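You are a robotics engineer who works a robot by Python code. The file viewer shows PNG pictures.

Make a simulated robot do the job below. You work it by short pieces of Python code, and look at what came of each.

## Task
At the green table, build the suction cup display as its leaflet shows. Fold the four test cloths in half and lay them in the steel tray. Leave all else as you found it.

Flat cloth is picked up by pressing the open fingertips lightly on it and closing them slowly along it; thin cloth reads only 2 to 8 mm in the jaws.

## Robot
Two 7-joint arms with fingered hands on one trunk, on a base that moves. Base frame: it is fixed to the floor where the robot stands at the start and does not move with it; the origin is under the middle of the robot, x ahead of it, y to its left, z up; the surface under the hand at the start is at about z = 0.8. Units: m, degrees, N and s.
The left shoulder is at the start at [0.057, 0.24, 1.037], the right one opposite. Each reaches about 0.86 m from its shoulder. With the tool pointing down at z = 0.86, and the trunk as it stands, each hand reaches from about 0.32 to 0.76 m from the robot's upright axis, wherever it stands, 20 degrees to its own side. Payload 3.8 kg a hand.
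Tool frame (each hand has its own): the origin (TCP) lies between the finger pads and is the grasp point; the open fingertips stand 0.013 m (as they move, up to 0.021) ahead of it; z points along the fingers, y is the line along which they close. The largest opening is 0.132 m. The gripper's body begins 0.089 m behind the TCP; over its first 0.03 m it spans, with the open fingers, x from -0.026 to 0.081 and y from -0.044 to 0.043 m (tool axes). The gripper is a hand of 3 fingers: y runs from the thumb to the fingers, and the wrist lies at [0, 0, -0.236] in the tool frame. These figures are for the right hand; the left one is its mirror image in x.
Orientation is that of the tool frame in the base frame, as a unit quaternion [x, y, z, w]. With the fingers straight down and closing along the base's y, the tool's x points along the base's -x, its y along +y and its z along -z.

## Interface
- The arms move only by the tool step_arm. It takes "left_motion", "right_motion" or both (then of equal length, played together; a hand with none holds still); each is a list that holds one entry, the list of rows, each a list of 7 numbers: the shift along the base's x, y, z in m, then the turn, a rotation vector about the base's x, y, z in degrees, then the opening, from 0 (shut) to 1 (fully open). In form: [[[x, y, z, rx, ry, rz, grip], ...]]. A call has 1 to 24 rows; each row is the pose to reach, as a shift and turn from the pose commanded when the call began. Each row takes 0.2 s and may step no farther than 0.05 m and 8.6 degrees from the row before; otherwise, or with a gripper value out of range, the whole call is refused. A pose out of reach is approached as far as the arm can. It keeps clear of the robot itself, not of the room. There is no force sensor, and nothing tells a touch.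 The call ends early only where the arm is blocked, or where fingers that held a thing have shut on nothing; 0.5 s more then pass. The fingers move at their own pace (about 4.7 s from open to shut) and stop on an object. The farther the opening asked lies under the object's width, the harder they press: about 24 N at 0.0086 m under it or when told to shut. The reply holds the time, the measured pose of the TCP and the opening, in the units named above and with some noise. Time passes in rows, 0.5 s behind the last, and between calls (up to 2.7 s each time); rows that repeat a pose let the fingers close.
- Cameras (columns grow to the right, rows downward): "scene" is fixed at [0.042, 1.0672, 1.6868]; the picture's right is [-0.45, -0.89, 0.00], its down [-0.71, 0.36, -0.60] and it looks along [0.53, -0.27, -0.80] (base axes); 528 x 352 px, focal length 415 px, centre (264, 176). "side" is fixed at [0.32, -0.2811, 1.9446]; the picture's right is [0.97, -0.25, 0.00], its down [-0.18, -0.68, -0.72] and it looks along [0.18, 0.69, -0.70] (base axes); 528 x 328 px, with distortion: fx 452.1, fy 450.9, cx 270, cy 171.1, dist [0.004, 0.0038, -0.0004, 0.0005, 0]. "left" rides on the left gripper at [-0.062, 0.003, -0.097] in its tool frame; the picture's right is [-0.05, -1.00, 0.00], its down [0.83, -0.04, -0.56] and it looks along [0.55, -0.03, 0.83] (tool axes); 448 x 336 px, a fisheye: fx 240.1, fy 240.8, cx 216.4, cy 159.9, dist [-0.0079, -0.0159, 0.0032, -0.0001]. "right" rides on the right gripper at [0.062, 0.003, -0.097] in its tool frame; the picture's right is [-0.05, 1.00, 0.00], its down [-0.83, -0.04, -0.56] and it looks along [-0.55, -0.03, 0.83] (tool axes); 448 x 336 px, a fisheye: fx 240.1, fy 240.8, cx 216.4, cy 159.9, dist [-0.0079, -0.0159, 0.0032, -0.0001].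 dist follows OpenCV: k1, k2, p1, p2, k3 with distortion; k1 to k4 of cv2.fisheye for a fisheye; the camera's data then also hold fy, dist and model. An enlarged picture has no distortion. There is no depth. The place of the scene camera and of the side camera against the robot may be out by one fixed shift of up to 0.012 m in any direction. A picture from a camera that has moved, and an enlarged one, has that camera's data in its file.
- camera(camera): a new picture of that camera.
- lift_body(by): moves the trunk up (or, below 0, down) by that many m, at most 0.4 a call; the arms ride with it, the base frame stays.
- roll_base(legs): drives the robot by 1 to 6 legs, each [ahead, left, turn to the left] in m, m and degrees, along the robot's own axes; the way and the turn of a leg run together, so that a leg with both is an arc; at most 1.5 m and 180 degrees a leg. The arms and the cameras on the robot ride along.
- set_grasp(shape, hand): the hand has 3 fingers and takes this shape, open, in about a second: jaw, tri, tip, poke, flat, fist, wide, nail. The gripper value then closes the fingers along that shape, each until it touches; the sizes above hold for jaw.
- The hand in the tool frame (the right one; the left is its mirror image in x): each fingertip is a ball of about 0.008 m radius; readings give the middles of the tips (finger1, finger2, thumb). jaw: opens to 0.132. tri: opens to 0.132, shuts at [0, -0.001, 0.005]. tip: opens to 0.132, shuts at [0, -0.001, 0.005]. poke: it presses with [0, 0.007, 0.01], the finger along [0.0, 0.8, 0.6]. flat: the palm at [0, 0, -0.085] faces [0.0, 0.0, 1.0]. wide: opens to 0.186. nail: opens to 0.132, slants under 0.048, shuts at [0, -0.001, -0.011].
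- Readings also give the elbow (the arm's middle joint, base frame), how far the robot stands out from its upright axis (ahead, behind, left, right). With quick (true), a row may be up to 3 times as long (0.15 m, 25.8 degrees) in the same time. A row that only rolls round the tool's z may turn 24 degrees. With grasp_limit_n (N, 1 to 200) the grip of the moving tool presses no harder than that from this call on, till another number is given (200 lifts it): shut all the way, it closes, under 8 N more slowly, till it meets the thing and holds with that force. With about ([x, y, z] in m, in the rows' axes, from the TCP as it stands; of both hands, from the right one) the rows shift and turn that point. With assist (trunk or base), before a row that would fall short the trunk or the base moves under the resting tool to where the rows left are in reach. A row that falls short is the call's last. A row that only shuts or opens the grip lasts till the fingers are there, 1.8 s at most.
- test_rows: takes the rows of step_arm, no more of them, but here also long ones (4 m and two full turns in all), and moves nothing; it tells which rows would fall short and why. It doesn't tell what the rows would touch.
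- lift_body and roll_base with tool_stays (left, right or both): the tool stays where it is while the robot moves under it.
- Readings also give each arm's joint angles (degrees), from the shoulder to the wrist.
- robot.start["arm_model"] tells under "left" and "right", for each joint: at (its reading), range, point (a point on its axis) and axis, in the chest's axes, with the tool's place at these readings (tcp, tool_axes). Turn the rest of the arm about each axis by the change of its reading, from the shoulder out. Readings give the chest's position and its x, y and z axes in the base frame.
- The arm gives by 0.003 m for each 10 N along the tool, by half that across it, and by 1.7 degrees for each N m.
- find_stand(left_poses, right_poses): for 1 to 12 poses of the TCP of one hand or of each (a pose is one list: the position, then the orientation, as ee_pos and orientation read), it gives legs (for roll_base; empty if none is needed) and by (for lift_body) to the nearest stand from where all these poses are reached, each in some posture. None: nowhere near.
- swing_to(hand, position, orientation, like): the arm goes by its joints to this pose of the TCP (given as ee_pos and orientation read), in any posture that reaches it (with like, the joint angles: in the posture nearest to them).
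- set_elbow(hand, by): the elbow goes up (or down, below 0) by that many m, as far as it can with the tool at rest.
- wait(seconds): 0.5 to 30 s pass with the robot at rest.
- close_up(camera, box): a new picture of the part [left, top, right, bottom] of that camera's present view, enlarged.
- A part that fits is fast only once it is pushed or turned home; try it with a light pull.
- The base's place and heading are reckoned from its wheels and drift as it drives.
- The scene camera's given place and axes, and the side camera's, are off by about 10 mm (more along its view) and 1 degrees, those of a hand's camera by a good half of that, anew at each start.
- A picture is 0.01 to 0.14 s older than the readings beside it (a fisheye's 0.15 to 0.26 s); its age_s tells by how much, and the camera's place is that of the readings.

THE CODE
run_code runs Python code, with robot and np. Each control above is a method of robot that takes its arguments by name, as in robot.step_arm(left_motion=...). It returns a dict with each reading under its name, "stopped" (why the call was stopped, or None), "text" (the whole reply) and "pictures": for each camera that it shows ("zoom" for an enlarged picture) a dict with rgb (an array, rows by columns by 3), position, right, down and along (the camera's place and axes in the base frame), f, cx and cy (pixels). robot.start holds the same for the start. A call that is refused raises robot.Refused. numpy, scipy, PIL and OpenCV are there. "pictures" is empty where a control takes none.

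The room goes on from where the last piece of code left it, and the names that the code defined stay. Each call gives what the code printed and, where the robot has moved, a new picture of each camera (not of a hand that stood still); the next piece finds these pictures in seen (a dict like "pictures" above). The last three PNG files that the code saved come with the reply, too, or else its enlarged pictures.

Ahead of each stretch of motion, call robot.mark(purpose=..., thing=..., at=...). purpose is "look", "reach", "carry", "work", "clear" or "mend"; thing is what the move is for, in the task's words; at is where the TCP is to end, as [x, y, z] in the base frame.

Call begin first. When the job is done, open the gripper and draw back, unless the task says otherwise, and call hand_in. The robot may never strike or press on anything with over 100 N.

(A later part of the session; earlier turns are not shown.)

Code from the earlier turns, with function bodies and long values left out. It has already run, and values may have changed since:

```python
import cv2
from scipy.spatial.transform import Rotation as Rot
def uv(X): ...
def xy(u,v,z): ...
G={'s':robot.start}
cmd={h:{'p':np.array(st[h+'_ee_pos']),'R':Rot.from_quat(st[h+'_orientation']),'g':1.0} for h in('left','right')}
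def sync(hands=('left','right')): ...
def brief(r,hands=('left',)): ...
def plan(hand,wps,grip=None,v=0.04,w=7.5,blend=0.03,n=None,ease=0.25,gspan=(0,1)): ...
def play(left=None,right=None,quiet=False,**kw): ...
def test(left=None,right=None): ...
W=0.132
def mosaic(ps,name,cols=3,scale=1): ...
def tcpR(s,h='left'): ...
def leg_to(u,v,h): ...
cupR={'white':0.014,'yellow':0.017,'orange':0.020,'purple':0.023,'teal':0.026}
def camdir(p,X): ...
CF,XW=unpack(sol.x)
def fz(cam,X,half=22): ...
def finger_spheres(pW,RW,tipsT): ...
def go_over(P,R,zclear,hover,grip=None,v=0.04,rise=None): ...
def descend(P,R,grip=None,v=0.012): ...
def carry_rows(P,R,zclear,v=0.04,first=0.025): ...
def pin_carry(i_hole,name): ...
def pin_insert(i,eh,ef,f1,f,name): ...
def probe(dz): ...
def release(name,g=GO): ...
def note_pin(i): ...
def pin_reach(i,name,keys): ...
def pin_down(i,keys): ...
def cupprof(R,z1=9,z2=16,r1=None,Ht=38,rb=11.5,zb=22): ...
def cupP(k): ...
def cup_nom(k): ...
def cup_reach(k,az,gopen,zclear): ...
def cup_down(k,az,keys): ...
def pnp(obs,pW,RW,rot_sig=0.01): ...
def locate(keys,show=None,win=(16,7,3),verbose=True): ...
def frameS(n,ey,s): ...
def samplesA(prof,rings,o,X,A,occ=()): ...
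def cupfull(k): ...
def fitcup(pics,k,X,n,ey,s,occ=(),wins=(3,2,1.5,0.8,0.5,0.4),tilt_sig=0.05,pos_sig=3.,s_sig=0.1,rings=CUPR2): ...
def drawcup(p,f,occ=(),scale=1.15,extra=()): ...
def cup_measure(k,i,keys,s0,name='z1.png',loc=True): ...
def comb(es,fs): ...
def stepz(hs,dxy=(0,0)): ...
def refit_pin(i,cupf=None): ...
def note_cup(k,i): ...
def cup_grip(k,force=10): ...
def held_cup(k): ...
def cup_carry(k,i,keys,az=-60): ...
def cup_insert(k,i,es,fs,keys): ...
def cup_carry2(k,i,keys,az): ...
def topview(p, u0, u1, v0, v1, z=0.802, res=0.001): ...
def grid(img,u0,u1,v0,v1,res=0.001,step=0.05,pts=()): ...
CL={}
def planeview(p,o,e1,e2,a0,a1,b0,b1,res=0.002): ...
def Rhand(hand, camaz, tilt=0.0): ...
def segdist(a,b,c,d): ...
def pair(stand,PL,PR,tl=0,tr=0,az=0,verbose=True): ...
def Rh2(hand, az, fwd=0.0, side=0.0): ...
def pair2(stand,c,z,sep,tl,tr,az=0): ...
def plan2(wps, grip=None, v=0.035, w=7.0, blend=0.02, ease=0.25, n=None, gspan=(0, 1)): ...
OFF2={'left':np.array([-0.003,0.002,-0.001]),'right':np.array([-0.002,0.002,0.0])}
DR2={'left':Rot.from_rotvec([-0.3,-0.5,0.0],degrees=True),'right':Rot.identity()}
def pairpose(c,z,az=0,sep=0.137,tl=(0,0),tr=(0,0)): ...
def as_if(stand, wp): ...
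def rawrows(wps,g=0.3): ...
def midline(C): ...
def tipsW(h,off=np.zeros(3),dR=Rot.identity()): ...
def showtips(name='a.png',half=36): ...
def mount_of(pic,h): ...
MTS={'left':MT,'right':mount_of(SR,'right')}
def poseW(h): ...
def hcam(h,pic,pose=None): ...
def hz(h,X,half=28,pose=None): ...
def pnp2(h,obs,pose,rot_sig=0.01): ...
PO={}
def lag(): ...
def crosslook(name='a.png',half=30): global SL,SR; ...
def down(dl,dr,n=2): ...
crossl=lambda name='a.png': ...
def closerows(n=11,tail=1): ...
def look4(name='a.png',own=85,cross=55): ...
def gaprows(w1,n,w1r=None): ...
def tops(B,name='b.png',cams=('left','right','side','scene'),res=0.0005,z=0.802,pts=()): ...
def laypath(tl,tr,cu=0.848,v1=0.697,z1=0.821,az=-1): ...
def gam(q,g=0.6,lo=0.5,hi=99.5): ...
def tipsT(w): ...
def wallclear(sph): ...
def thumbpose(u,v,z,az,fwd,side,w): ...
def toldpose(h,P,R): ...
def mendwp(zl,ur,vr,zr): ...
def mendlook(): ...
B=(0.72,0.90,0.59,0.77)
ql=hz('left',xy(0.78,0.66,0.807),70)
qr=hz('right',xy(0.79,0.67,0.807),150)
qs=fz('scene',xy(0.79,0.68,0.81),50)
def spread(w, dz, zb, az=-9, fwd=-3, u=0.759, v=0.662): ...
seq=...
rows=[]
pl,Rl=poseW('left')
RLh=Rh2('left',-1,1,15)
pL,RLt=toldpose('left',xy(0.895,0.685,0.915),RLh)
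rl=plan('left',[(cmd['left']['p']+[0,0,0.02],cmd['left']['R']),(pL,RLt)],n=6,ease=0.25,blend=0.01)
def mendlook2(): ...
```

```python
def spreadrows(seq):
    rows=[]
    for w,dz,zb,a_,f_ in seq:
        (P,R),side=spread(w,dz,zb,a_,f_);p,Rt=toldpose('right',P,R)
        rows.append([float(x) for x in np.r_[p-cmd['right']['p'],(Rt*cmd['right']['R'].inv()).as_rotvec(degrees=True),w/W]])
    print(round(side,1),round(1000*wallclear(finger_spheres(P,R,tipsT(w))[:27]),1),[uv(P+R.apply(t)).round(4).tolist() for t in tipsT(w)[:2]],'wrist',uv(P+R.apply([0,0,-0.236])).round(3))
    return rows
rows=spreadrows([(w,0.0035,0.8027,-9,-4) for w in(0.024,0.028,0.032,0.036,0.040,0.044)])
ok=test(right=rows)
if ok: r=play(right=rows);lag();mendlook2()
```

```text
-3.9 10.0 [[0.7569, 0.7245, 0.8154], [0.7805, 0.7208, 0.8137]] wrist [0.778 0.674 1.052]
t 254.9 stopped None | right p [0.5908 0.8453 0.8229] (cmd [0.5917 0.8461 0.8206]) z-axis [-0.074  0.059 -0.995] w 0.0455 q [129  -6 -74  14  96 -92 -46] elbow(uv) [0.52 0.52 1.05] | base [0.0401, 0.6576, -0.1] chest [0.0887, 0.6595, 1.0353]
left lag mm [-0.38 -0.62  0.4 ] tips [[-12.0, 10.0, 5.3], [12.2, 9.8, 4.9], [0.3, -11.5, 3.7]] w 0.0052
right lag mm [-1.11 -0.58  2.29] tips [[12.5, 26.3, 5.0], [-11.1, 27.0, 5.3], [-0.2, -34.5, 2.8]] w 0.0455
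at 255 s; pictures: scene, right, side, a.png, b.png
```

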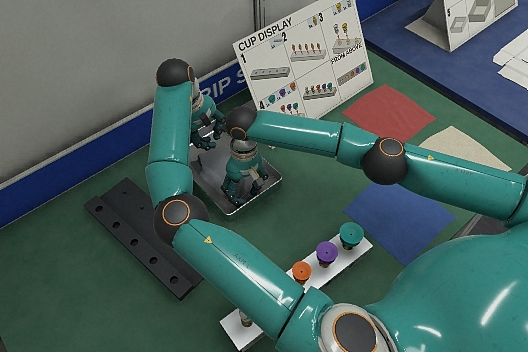

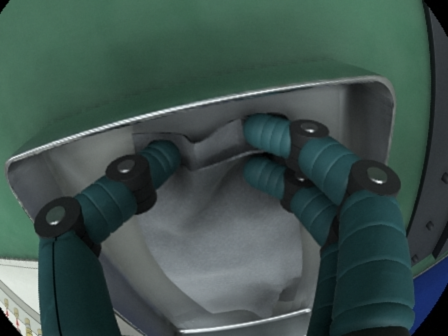

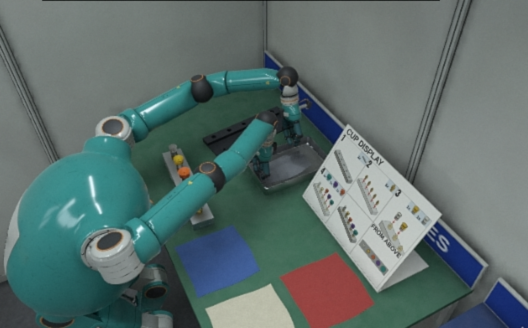

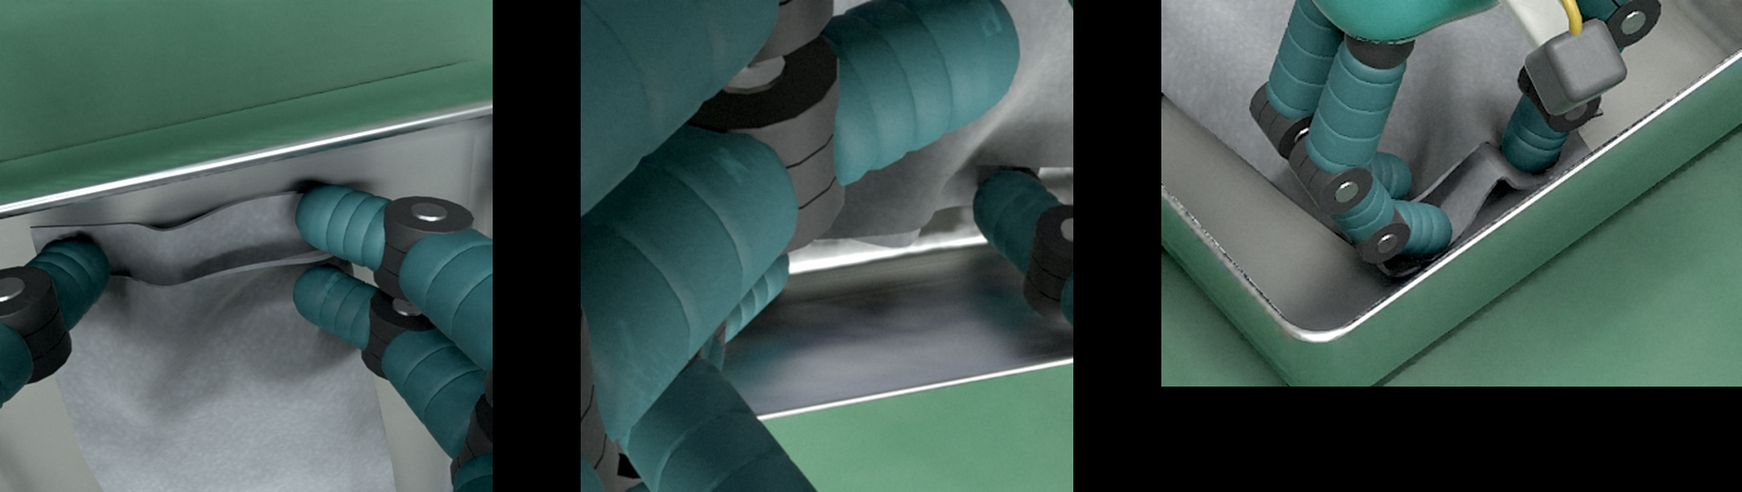

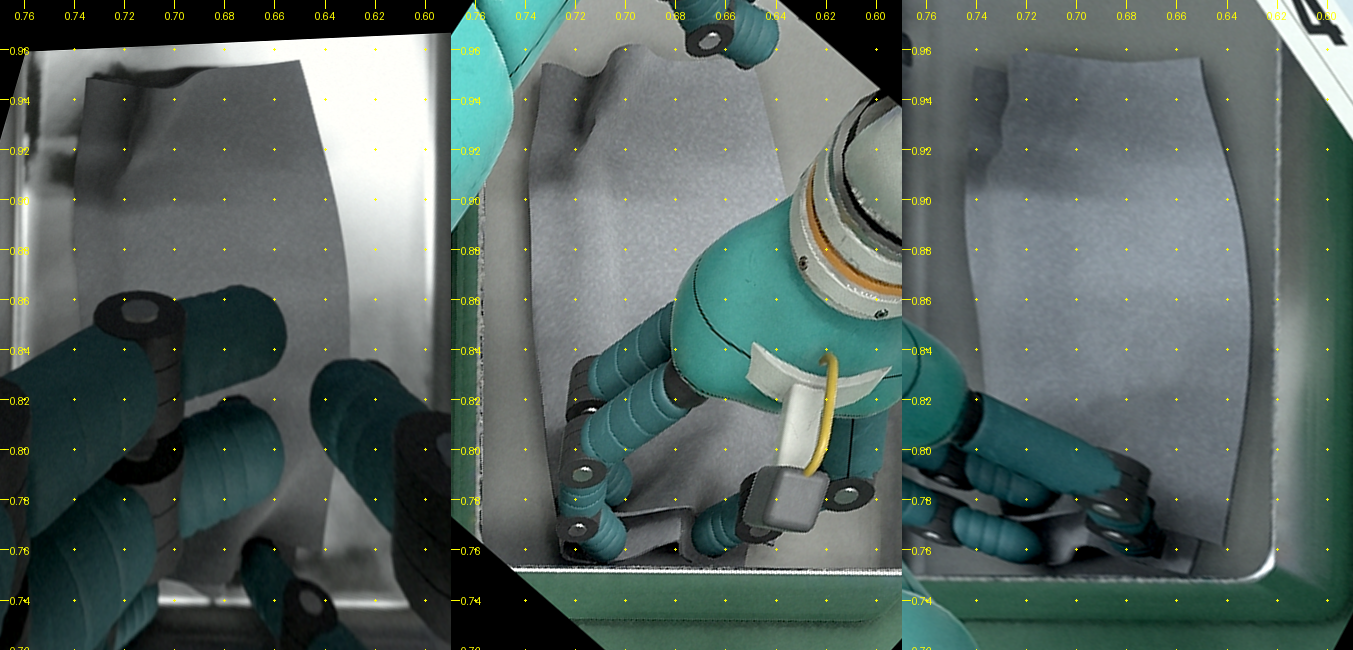

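```python
P0,R0=cmd['right']['p'],cmd['right']['R']
w1=(P0+[0,0,0.014]+xy(0.001,-0.001,0),Rh2('right',-9,-3,-7))
w2=toldpose('right',xy(0.768,0.685,0.865),Rh2('right',-6,1,-10))
w3=toldpose('right',xy(0.745,0.665,0.925),Rh2('right',-2,6,-10))
rows=plan('right',[w1,w2,w3],v=0.02,blend=0.01)
print(len(rows),[round(1000*wallclear(finger_spheres(P0+x[:3]+OFF2['right'],Rot.from_rotvec(x[3:6],degrees=True)*R0,tipsT(0.044))[:27]),1) for x in rows])
ok=test(right=rows)
if ok:
    robot.mark(purpose='clear',thing='folded grey test cloth in the steel tray',at=[float(x) for x in w3[0]])
    r=play(right=rows);lag();tops((0.71,1.03,0.54,0.82),z=0.805)
    mosaic([gam(hz('right',xy(0.76,0.68,0.81),65),0.9),gam(fz('scene',xy(0.77,0.68,0.81),32),0.8)],'a.png',2,1.4)
```

```text
8 [np.float64(10.2), np.float64(11.7), np.float64(19.5), np.float64(27.7), np.float64(38.2), np.float64(52.4), np.float64(64.2), np.float64(68.3)]
t 257.2 stopped None | right p [0.5799 0.8148 0.9286] (cmd [0.5794 0.8152 0.9282]) z-axis [ 0.066  0.188 -0.98 ] w 0.0426 q [131  20 -69  62  96 -89 -29] elbow(uv) [0.55 0.39 1.1 ] | base [0.0401, 0.6576, -0.1] chest [0.0891, 0.6596, 1.0354]
left lag mm [ 0.05 -0.1   0.1 ] tips [[-12.0, 10.0, 5.3], [12.2, 9.8, 4.9], [0.3, -11.5, 3.7]] w 0.0052
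right lag mm [ 0.41 -0.53  0.4 ] tips [[11.8, 30.3, 4.9], [-11.9, 29.7, 5.1], [-0.9, -31.3, 3.6]] w 0.0426
at 257 s; pictures: scene, right, side, b.png, a.png
```

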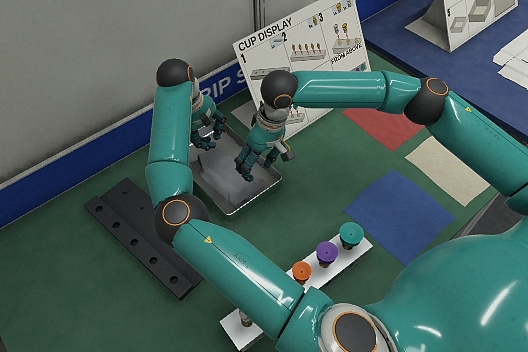

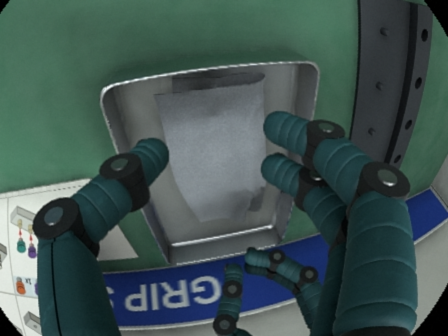

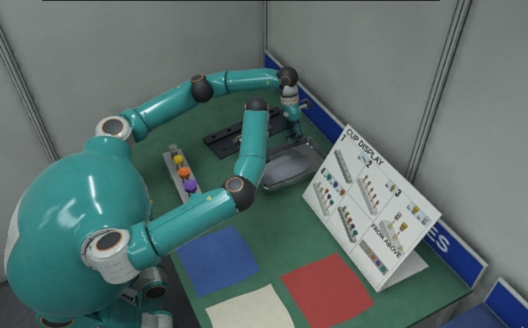

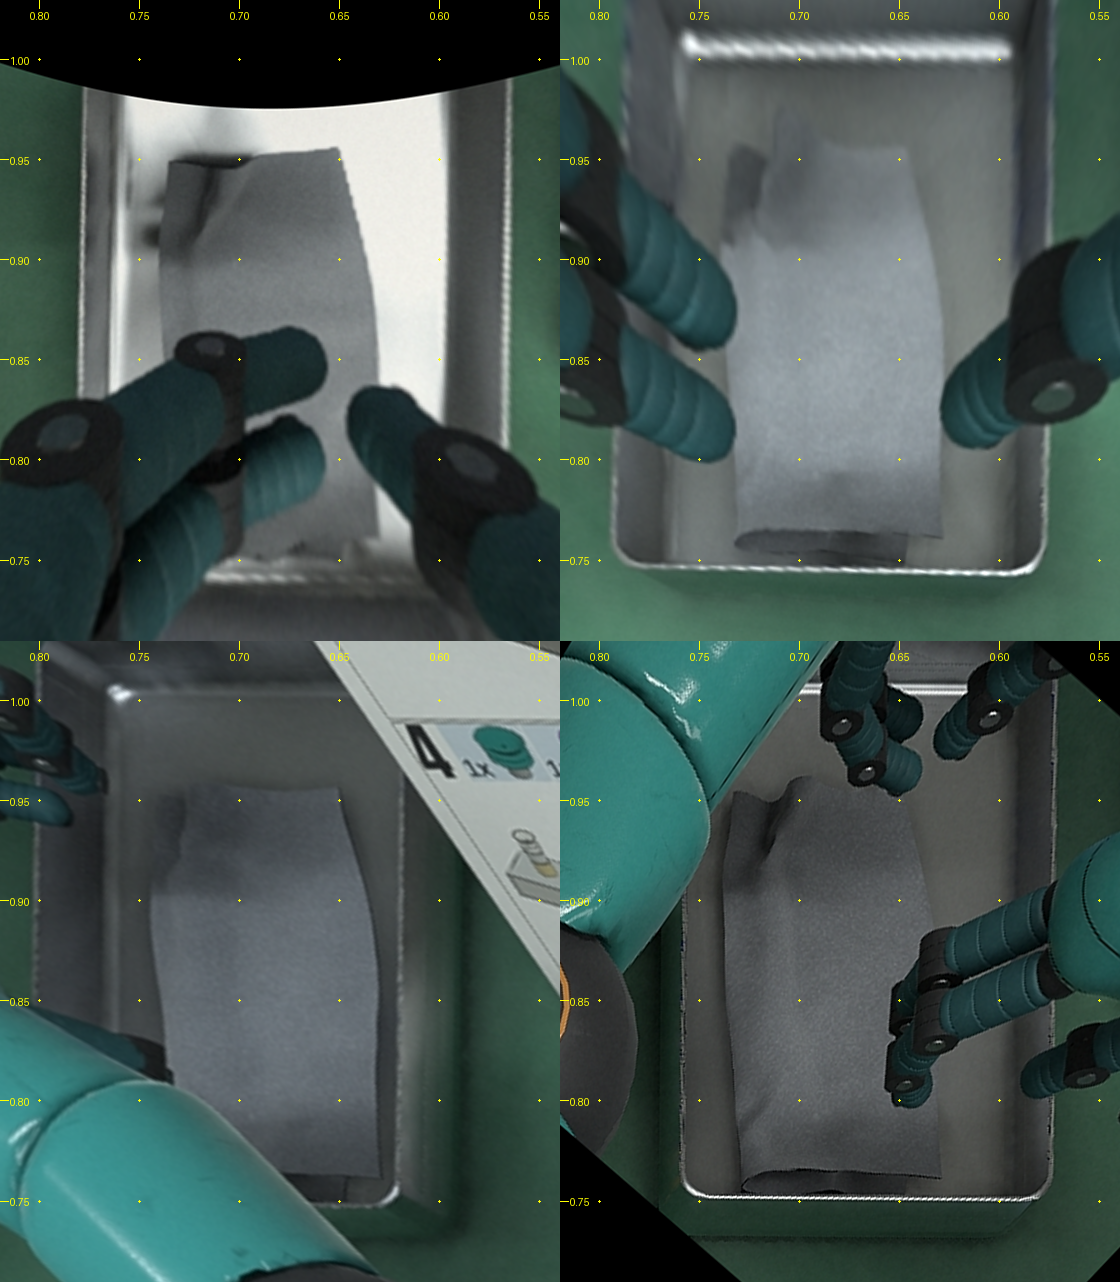

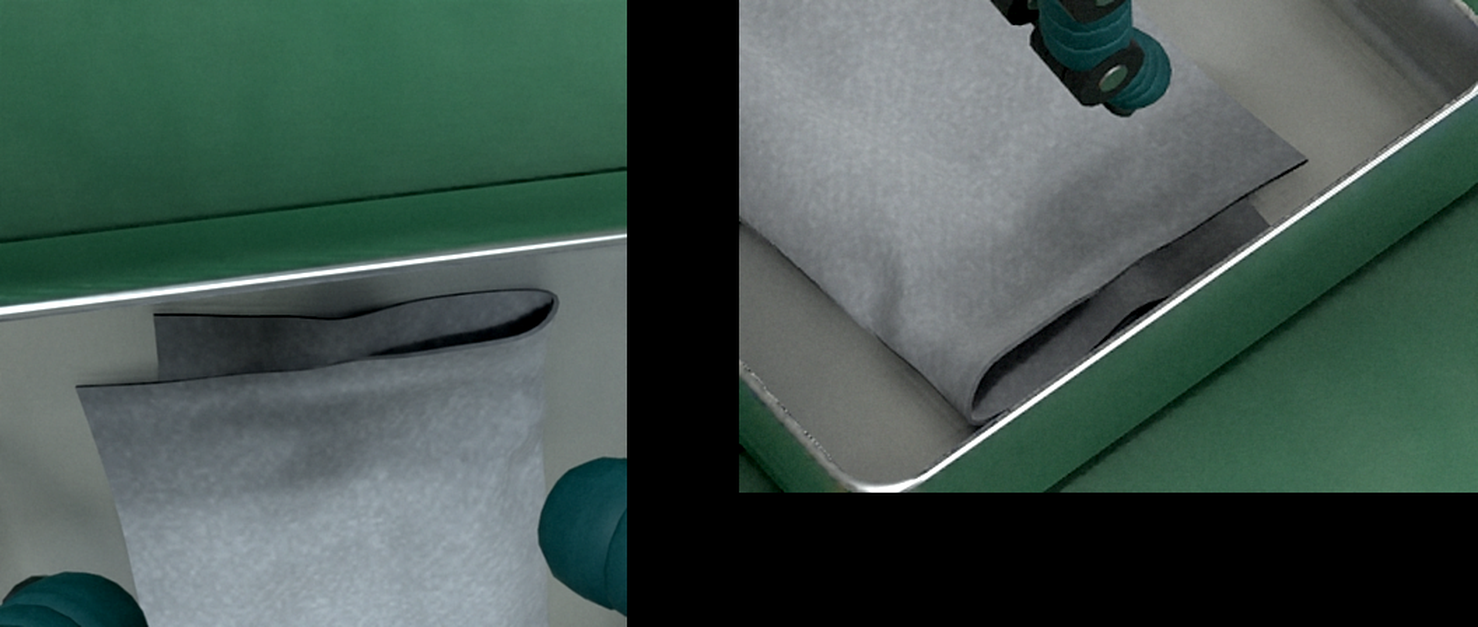

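```python
def stretch(q,l,h,g=1.):
    q=dict(q);q['rgb']=(255*np.clip((q['rgb'].astype(float)-l)/(h-l),0,1)**g).astype(np.uint8);return q
a=hz('left',xy(0.945,0.69,0.807),70);a2=hz('left',xy(0.95,0.71,0.807),35);b=hz('right',xy(0.94,0.69,0.807),40);c_=fz('scene',xy(0.94,0.70,0.807),22);d=fz('side',xy(0.935,0.69,0.807),22)
print([np.percentile(x['rgb'],[1,20,50,80,99]) for x in(a,a2,b,c_,d)])
mosaic([stretch(a,10,130),stretch(a2,0,130,0.7),gam(b,1),gam(c_,1),gam(d,1)],'a.png',3,1.1)
```

```text
[array([ 11.,  51.,  74., 172., 233.]), array([ 23.,  58., 131., 200., 244.]), array([ 31.,  74.,  90., 113., 214.]), array([ 19.,  51.,  78.,  93., 123.]), array([ 35.,  66.,  79., 101., 178.])]
at 257 s; pictures: a.png
```

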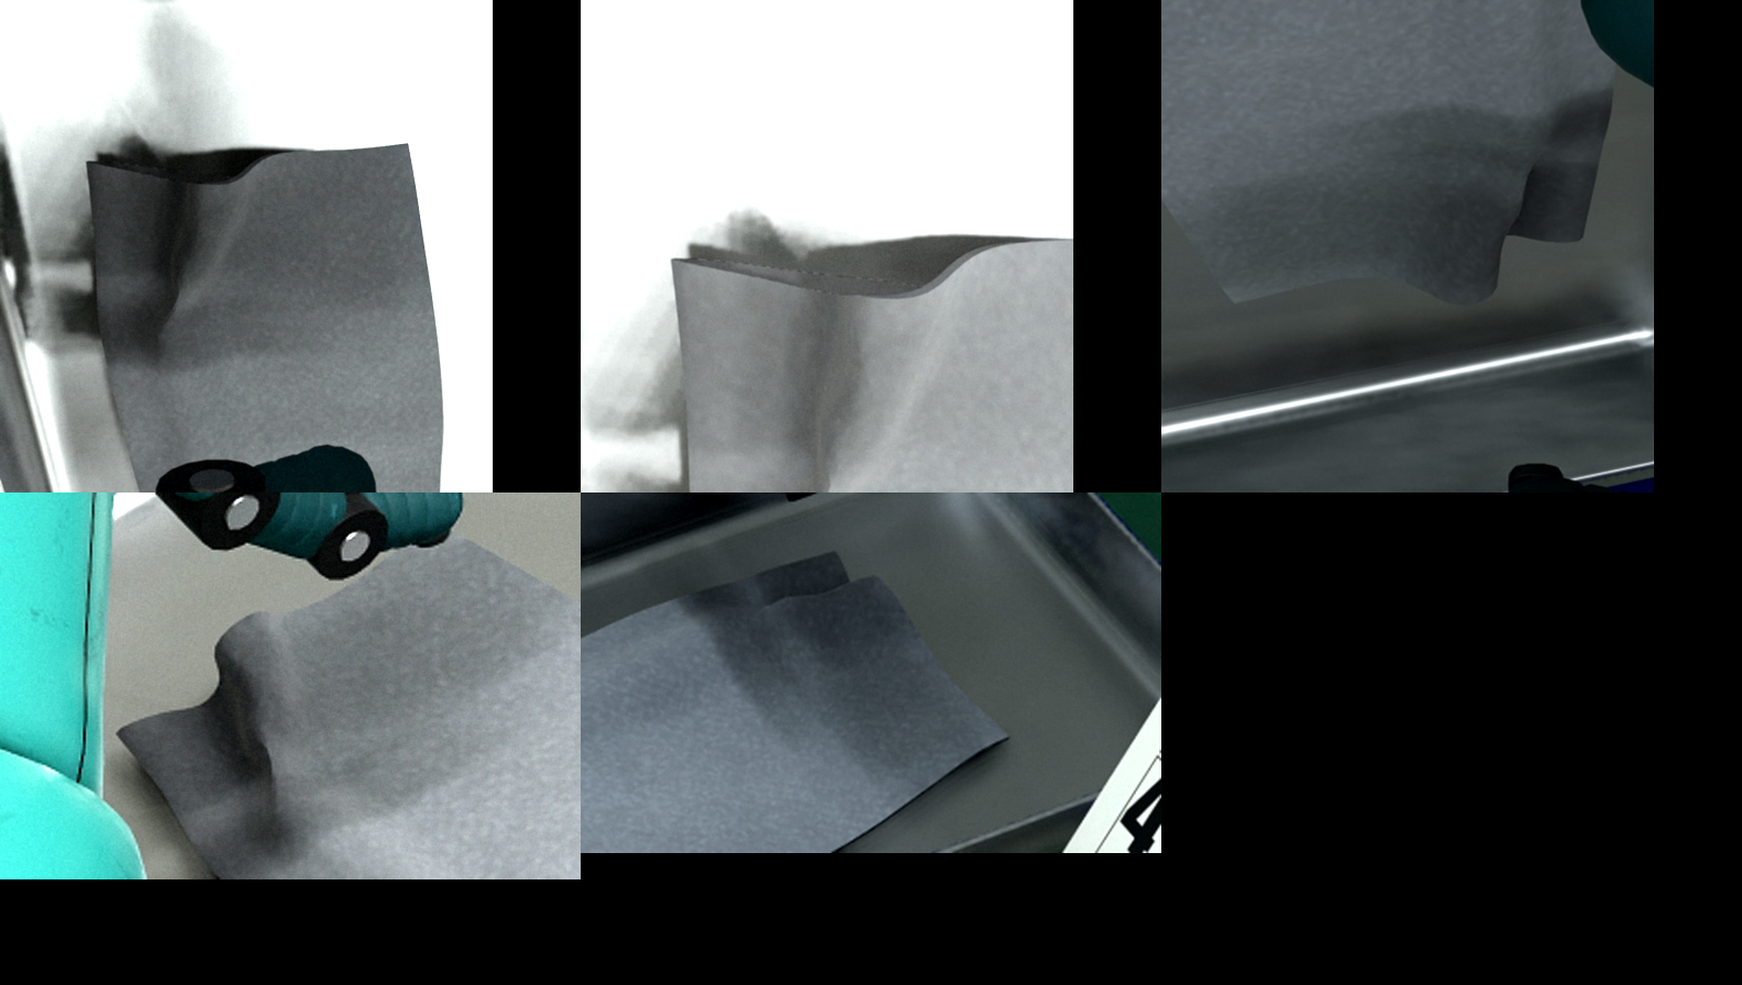

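```python
SEP=0.153
cb,azb,Lb=midline(CL['blue']);print(cb,azb,Lb)
for stn in[(0.05,0.61,-14),(0.07,0.61,-14),(0.03,0.6,-14)]:
    print(stn,[pair2(stn,cb,z,SEP,(0,0),(0,0),azb) for z in(0.81,0.92)])
# outline of the three flat cloths from the side and scene cameras
B=(0.36,0.62,0.30,0.57)
qd=fz('side',xy(0.48,0.436,0.802),70);qs=fz('scene',xy(0.48,0.436,0.802),75)
mosaic([grid(topview(q,*B,res=0.0004),*B,res=0.0004,step=0.02,pts=[tuple(x) for x in CL['blue']]) for q in(qd,qs)],'b.png',2,1)
```

```text
[0.4815 0.4356] -0.1577389754535789 0.1965073522203212
(0.05, 0.61, -14) [(78, np.float64(0.0), 128, np.float64(0.0), np.float64(0.153)), (73, np.float64(0.0), 123, np.float64(0.0), np.float64(0.153))]
(0.07, 0.61, -14) [(82, np.float64(0.0), 132, np.float64(0.0), np.float64(0.153)), (78, np.float64(0.0), 127, np.float64(0.0), np.float64(0.153))]
(0.03, 0.6, -14) [(75, np.float64(0.0), 123, np.float64(0.0), np.float64(0.152)), (71, np.float64(0.0), 119, np.float64(0.0), np.float64(0.151))]
at 257 s; pictures: b.png
```

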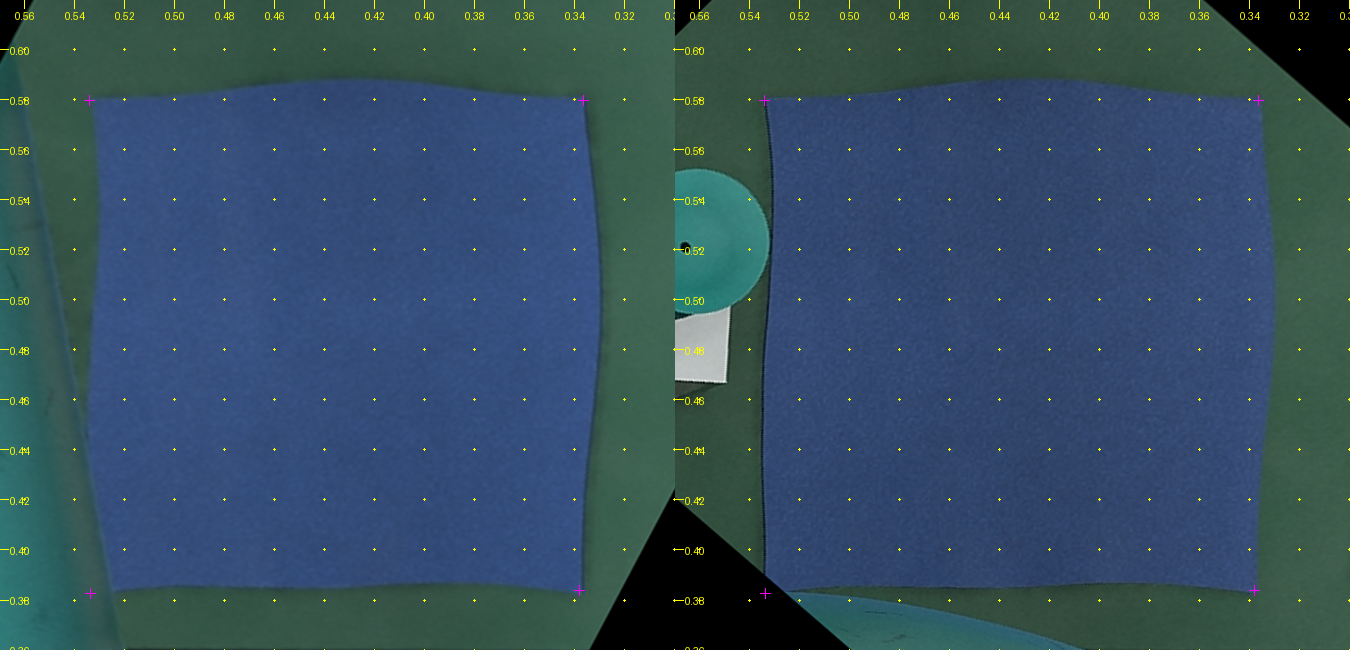

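```python
c=np.array([0.4865,0.4345]);az=-0.3;SEP=0.155;G0=0.060/W
leg=leg_to(0.04,0.62,-13.4);leg[2]=0.0;print(leg)
robot.mark(purpose='reach',thing='blue test cloth',at=[float(x) for x in pairpose(c,0.812,az,SEP)[0]])
r=robot.roll_base(legs=[leg]);G['s']=r;sync();brief(r,('left','right'))
print(uv(r['left_ee_pos']),uv(r['right_ee_pos']))
PT=dict(tl=(0,-0.5),tr=(0,-1.0))
wps=[pairpose((0.60,0.53),0.935,az,SEP,tl=(0.5,7),tr=(3,-5)),pairpose(c+[0.015,0.012],0.885,az,SEP,**PT),pairpose(c,0.84,az,SEP,**PT)]
rows=plan2(wps,grip=G0,v=0.03,ease=0.25,blend=0.03,gspan=(0,0.85))
def cupclear(rows):
    out=[]
    for h in rows:
        m=1
        for x in rows[h]:
            P=cmd[h]['p']+x[:3]+OFF2[h];R=DR2[h]*Rot.from_rotvec(x[3:6],degrees=True)*cmd[h]['R']
            for X,rr in finger_spheres(P,R,tipsT(x[6]*W))+[(P+R.apply(MTS[h]['t']),0.025)]:
                for k in('white','yellow','orange','purple','teal'):
                    C=XW['r_'+k];m=min(m,np.hypot(max(0,np.linalg.norm((X-C)[:2])-cupR[k]),max(0,X[2]-C[2]))-rr)
        out.append(round(m,3))
    return out
print(len(rows['left']),cupclear(rows));ok=test(**rows);print(ok)
if ok and min(cupclear(rows))>0.018: r=play(**rows);lag()
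```

```text
[-0.1437248760288098, -0.04527802545605834, 0.0]
t 259.1 stopped None | left p [0.5703 0.8262 0.9158] (cmd [0.5703 0.8262 0.9158]) z-axis [ 0.061 -0.243 -0.968] w 0.0052 q [117  57 -65  56 -80  93 -50] elbow(uv) [0.5  0.89 1.08] | right p [0.4349 0.77   0.9279] (cmd [0.4349 0.77   0.9279]) z-axis [ 0.068  0.189 -0.98 ] w 0.0426 q [131  20 -69  63  96 -88 -29] elbow(uv) [0.4  0.37 1.1 ] | base [-0.1026, 0.6137, 0.1] chest [-0.055, 0.6139, 1.0356]
[0.7451 0.6728 0.9158] [0.6004 0.6493 0.9279]
16 [np.float64(0.08), np.float64(0.028)]
True
t 262.6 stopped None | left p [0.4499 0.5519 0.8411] (cmd [0.4504 0.5521 0.8411]) z-axis [-0.012  0.017 -1.   ] w 0.0597 q [123  26 -76  66 -86  93  -9] elbow(uv) [0.49 0.72 1.07] | right p [0.3045 0.5145 0.8426] (cmd [0.3051 0.515  0.8432]) z-axis [-0.004  0.02  -1.   ] w 0.0589 q [113  62 -69 124  97 -90 -14] elbow(uv) [0.31 0.15 1.07] | base [-0.1029, 0.6136, 0.1] chest [-0.0557, 0.6133, 1.0357]
left lag mm [-0.54 -0.12 -0.01] tips [[-11.6, 38.0, 4.3], [12.5, 38.3, 5.7], [0.7, -38.6, 3.5]] w 0.0597
right lag mm [-0.69 -0.33 -0.62] tips [[12.2, 37.3, 5.3], [-12.2, 36.4, 4.9], [0.7, -38.7, 4.3]] w 0.0589
at 263 s; pictures: scene, right, left, side
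```

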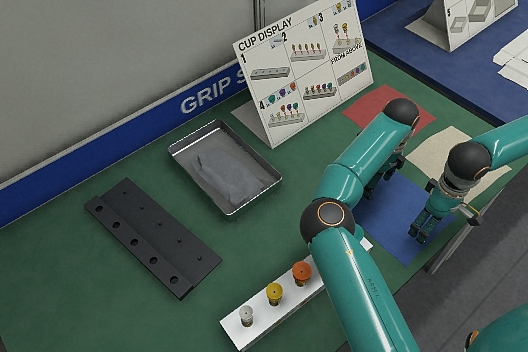

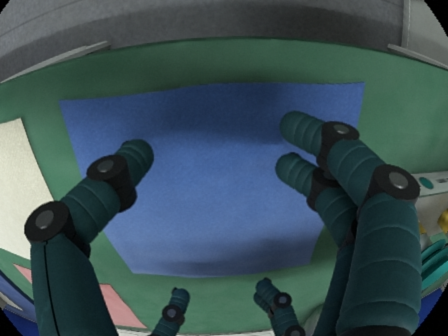

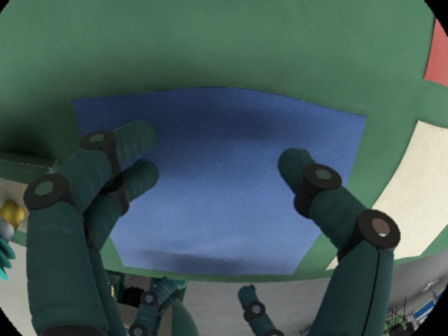

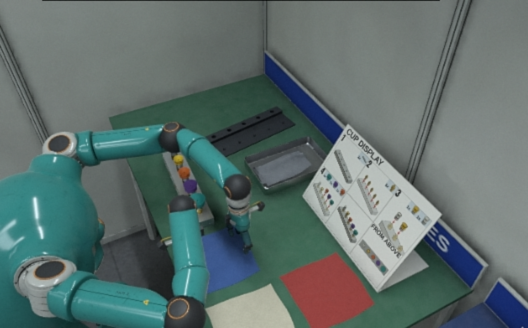

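```python
def corner_at(q,X,cen,R=0.014,res=0.0002):
    u,v,z=uv(X);B=(u-R,u+R,v-R,v+R);t=cv2.GaussianBlur(topview(q,*B,z=z,res=res),(0,0),1.2).astype(float)
    ch=t/(t.sum(2,keepdims=True)+1e-6);gr=ch[...,1]-(ch[...,0]+ch[...,2])/2
    us=np.arange(B[1],B[0],-res)[:t.shape[0]];vs=np.arange(B[3],B[2],-res)[:t.shape[1]];UU,VV=np.meshgrid(us,vs,indexing='ij')
    d=np.sign(np.array([u,v])-cen)/np.sqrt(2);s=(UU-u)*d[0]+(VV-v)*d[1];lat=np.abs((UU-u)*d[1]-(VV-v)*d[0])
    gi=np.median(gr[(s<-0.011)&(lat<0.003)]);go=np.median(gr[(s>0.009)&(lat<0.006)])
    m=(np.abs(gr-gi)<np.abs(gr-go))&(t.sum(2)>20)
    n,lab=cv2.connectedComponents(m.astype(np.uint8));k=np.bincount(lab[(s<-0.011)&(lat<0.003)]).argmax();m=lab==k
    i=np.argmax(np.where(m,s,-1));P=np.array([UU.flat[i],VV.flat[i]])+d*0.0003
    return xy(P[0],P[1],z),grid(t.astype(np.uint8),*B,res=res,step=1,pts=[tuple(P)])
def locate2(k,update=True,skip=()):
    Cw=[xy(a,b,0.802) for a,b in CL[k]];cen=np.mean(CL[k],0);ims=[]
    for h in('left','right'):
        obs=[]
        for i,X in enumerate(Cw):
            if (h,i) in skip: continue
            q=hz(h,X,34);Y,im=corner_at(q,X,cen);ims.append(im);obs.append((X,camdir(q,Y),0.002))
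        PO[h]=pnp2(h,obs,poseW(h),0.006)
        print('   dR',(PO[h][1]*tcpR(G['s'],h)[1].inv()).as_rotvec(degrees=True).round(2),'off',((PO[h][0]-tcpR(G['s'],h)[0])*1000).round(1))
        if update: OFF2[h]=PO[h][0]-tcpR(G['s'],h)[0]
    mosaic(ims,'b.png',4,2)
SL=seen['left'];SR=seen['right'];old={h:OFF2[h].copy() for h in OFF2};print(old)
locate2('blue');showtips(half=36)
```

```text
{'left': array([-0.0016,  0.001 , -0.0011]), 'right': array([-0.0073,  0.0033, -0.0032])}
left shift(uv) [-2.08  0.46  1.18] rot deg [0.08 0.02 0.11] rms 0.26 sd [0.3  0.52 0.36]
   dR [-0.32 -0.48  0.11] off [-3.7  1.   0.1]
right shift(uv) [-1.44  0.11  1.4 ] rot deg [0.41 0.03 0.71] rms 1.1 sd [0.28 0.5  0.34]
   dR [0.41 0.03 0.71] off [-8.8  3.1 -1.8]
at 263 s; pictures: b.png, a.png
```

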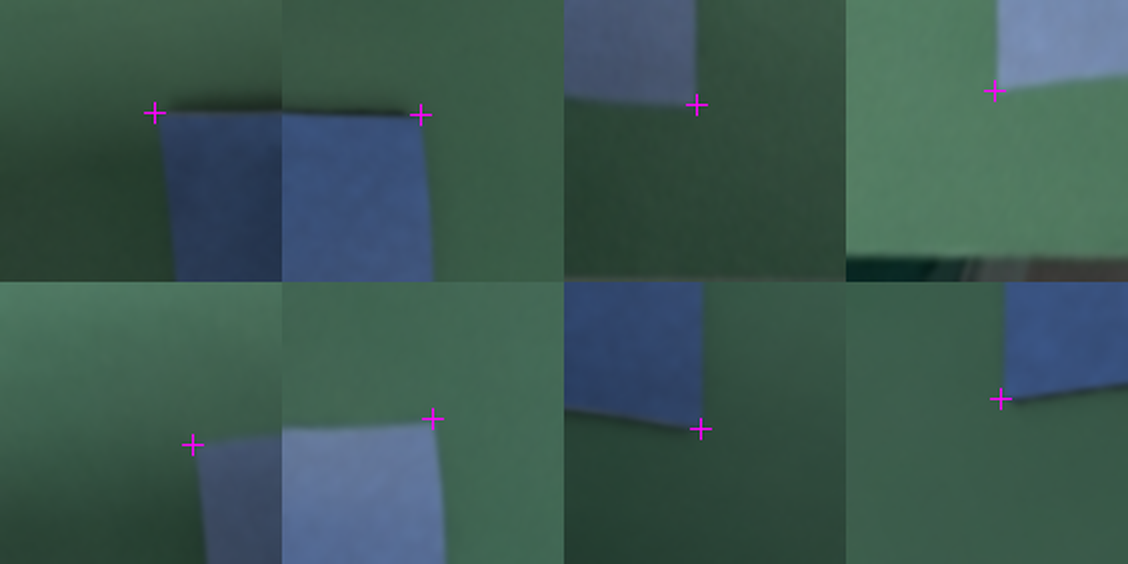

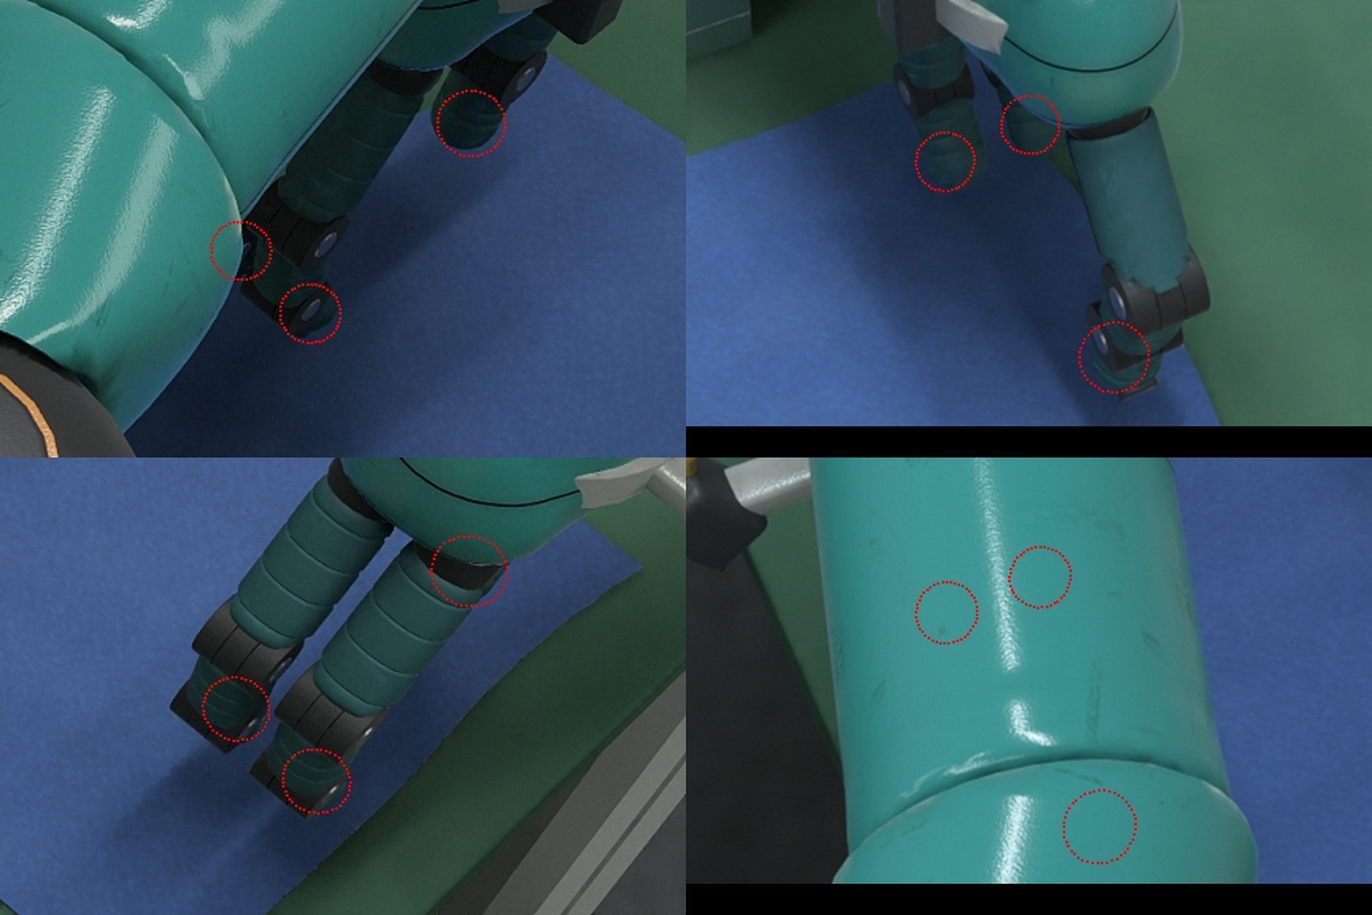

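```python
def presspose(c,az,dz,PT):
    a=pairpose(c,0.8126+dz,az,SEP,**PT);b=pairpose(c,0.8138+dz,az,SEP,**PT);return a[:2]+b[2:]
rows=rawrows([presspose(c,az,dz,PT) for dz in(0.021,0.012,0.005,0.0012,-0.0012,-0.002)],g=G0)
r=play(**rows);lag()
for h in('left','right'): print(h,'tilt dev',(tcpR(G['s'],h)[1]*cmd[h]['R'].inv()).as_rotvec(degrees=True).round(2))
look4()
```

```text
t 264.3 stopped None | left p [0.4523 0.5523 0.8143] (cmd [0.4525 0.5522 0.8105]) z-axis [-0.01   0.015 -1.   ] w 0.0600 q [121  25 -77  66 -88  91 -10] elbow(uv) [0.49 0.72 1.05] | right p [0.3058 0.5151 0.817 ] (cmd [0.3065 0.5152 0.8136]) z-axis [-0.001  0.012 -1.   ] w 0.0594 q [111  61 -71 124  93 -89 -14] elbow(uv) [0.31 0.15 1.06] | base [-0.1029, 0.6136, 0.1] chest [-0.0562, 0.614, 1.0356]
left lag mm [-0.19  0.18  3.78] tips [[-11.6, 38.0, 4.3], [12.5, 38.3, 5.7], [0.7, -38.6, 3.5]] w 0.06
right lag mm [-0.73  0.07  3.39] tips [[11.9, 36.6, 4.9], [-12.2, 36.4, 4.9], [0.7, -38.7, 4.3]] w 0.0594
left tilt dev [-0.03 -0.05  0.1 ]
right tilt dev [-0.29 -0.15 -0.14]
at 264 s; pictures: scene, right, left, side, a.png
```

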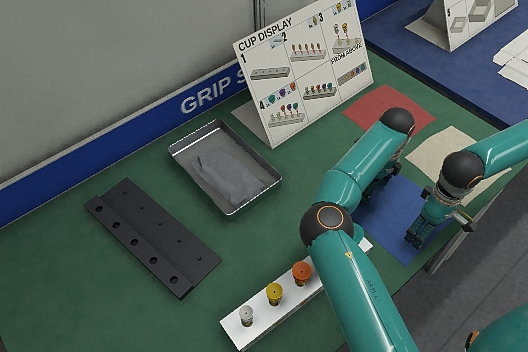

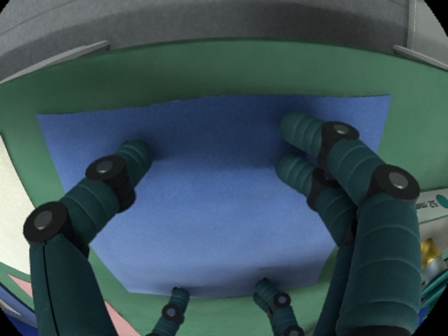

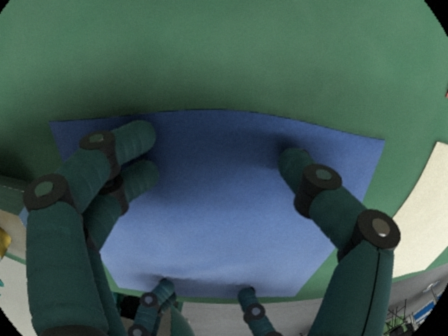

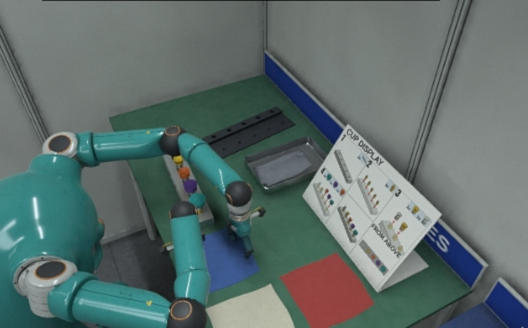

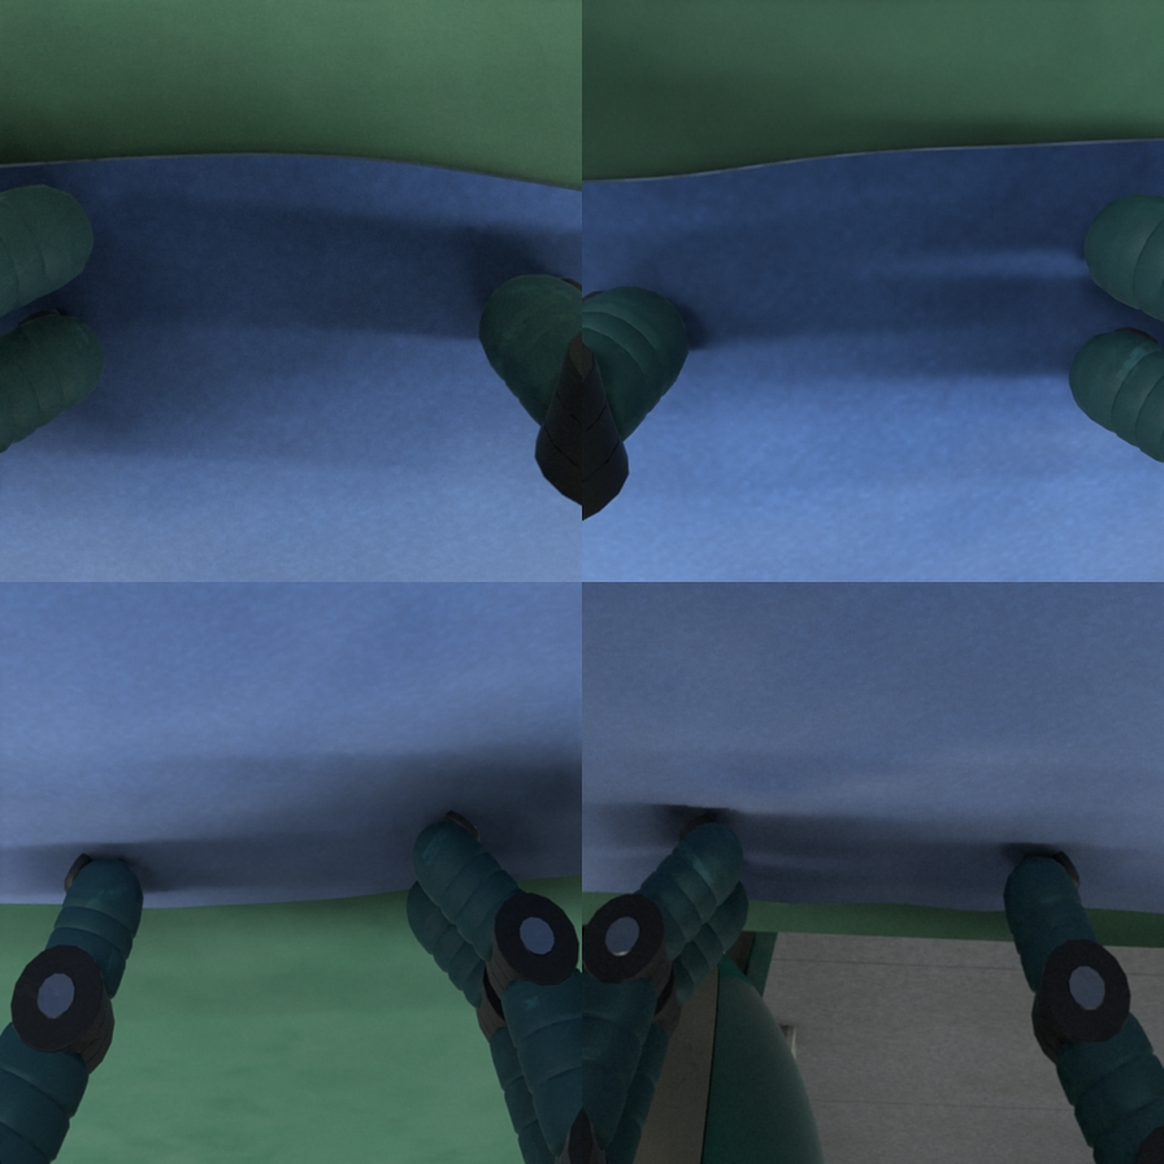

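```python
robot.mark(purpose='work',thing='blue test cloth (pinch its midline to fold it)',at=[float(x) for x in cmd['left']['p']])
rows=gaprows(0.030,7)
for h in rows:
    for x in rows[h]: x[2]=0.001
r=play(**rows);lag()
def sym(k,B,name='b.png'):
    pp=[tuple(uv(poseW(h)[0])[:2]) for h in('left','right')];print('TCPs',np.round(pp,4).tolist())
    for h in('left','right'): print(h,'tilt dev',(tcpR(G['s'],h)[1]*cmd[h]['R'].inv()).as_rotvec(degrees=True).round(2))
    ims=[]
    for h in('left','right'):
        q=hcam(h,robot.camera(camera=h)['pictures'][h]);ims.append(grid(topview(gam(q,0.8),*B,res=0.0004),*B,res=0.0004,step=0.02,pts=pp+[tuple(x) for x in CL[k]]))
    mosaic(ims,name,2,1)
Bb=(0.36,0.62,0.30,0.57);sym('blue',Bb);look4()
```

```text
t 268.3 stopped None | left p [0.4514 0.5521 0.8118] (cmd [0.4525 0.5522 0.8115]) z-axis [-0.014  0.015 -1.   ] w 0.0171 q [121  25 -77  66 -88  90 -10] elbow(uv) [0.49 0.72 1.05] | right p [0.3059 0.5145 0.8148] (cmd [0.3065 0.5152 0.8146]) z-axis [-0.004  0.018 -1.   ] w 0.0183 q [110  61 -71 124  93 -88 -14] elbow(uv) [0.31 0.15 1.05] | base [-0.1029, 0.6136, 0.1] chest [-0.0557, 0.6138, 1.0355]
left lag mm [-1.11  0.19  0.28] tips [[-11.9, 10.5, 2.1], [12.0, 11.0, 1.9], [-0.3, -8.0, -0.6]] w 0.0171
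right lag mm [-0.77 -0.54  0.19] tips [[12.3, 12.7, 3.4], [-12.1, 11.1, 3.5], [-0.3, -8.2, 0.7]] w 0.0183
TCPs [[0.5629, 0.4353], [0.4082, 0.4354]]
left tilt dev [-0.05  0.17  0.1 ]
right tilt dev [ 0.04  0.01 -0.14]
at 269 s; pictures: scene, right, left, side, b.png, a.png
```

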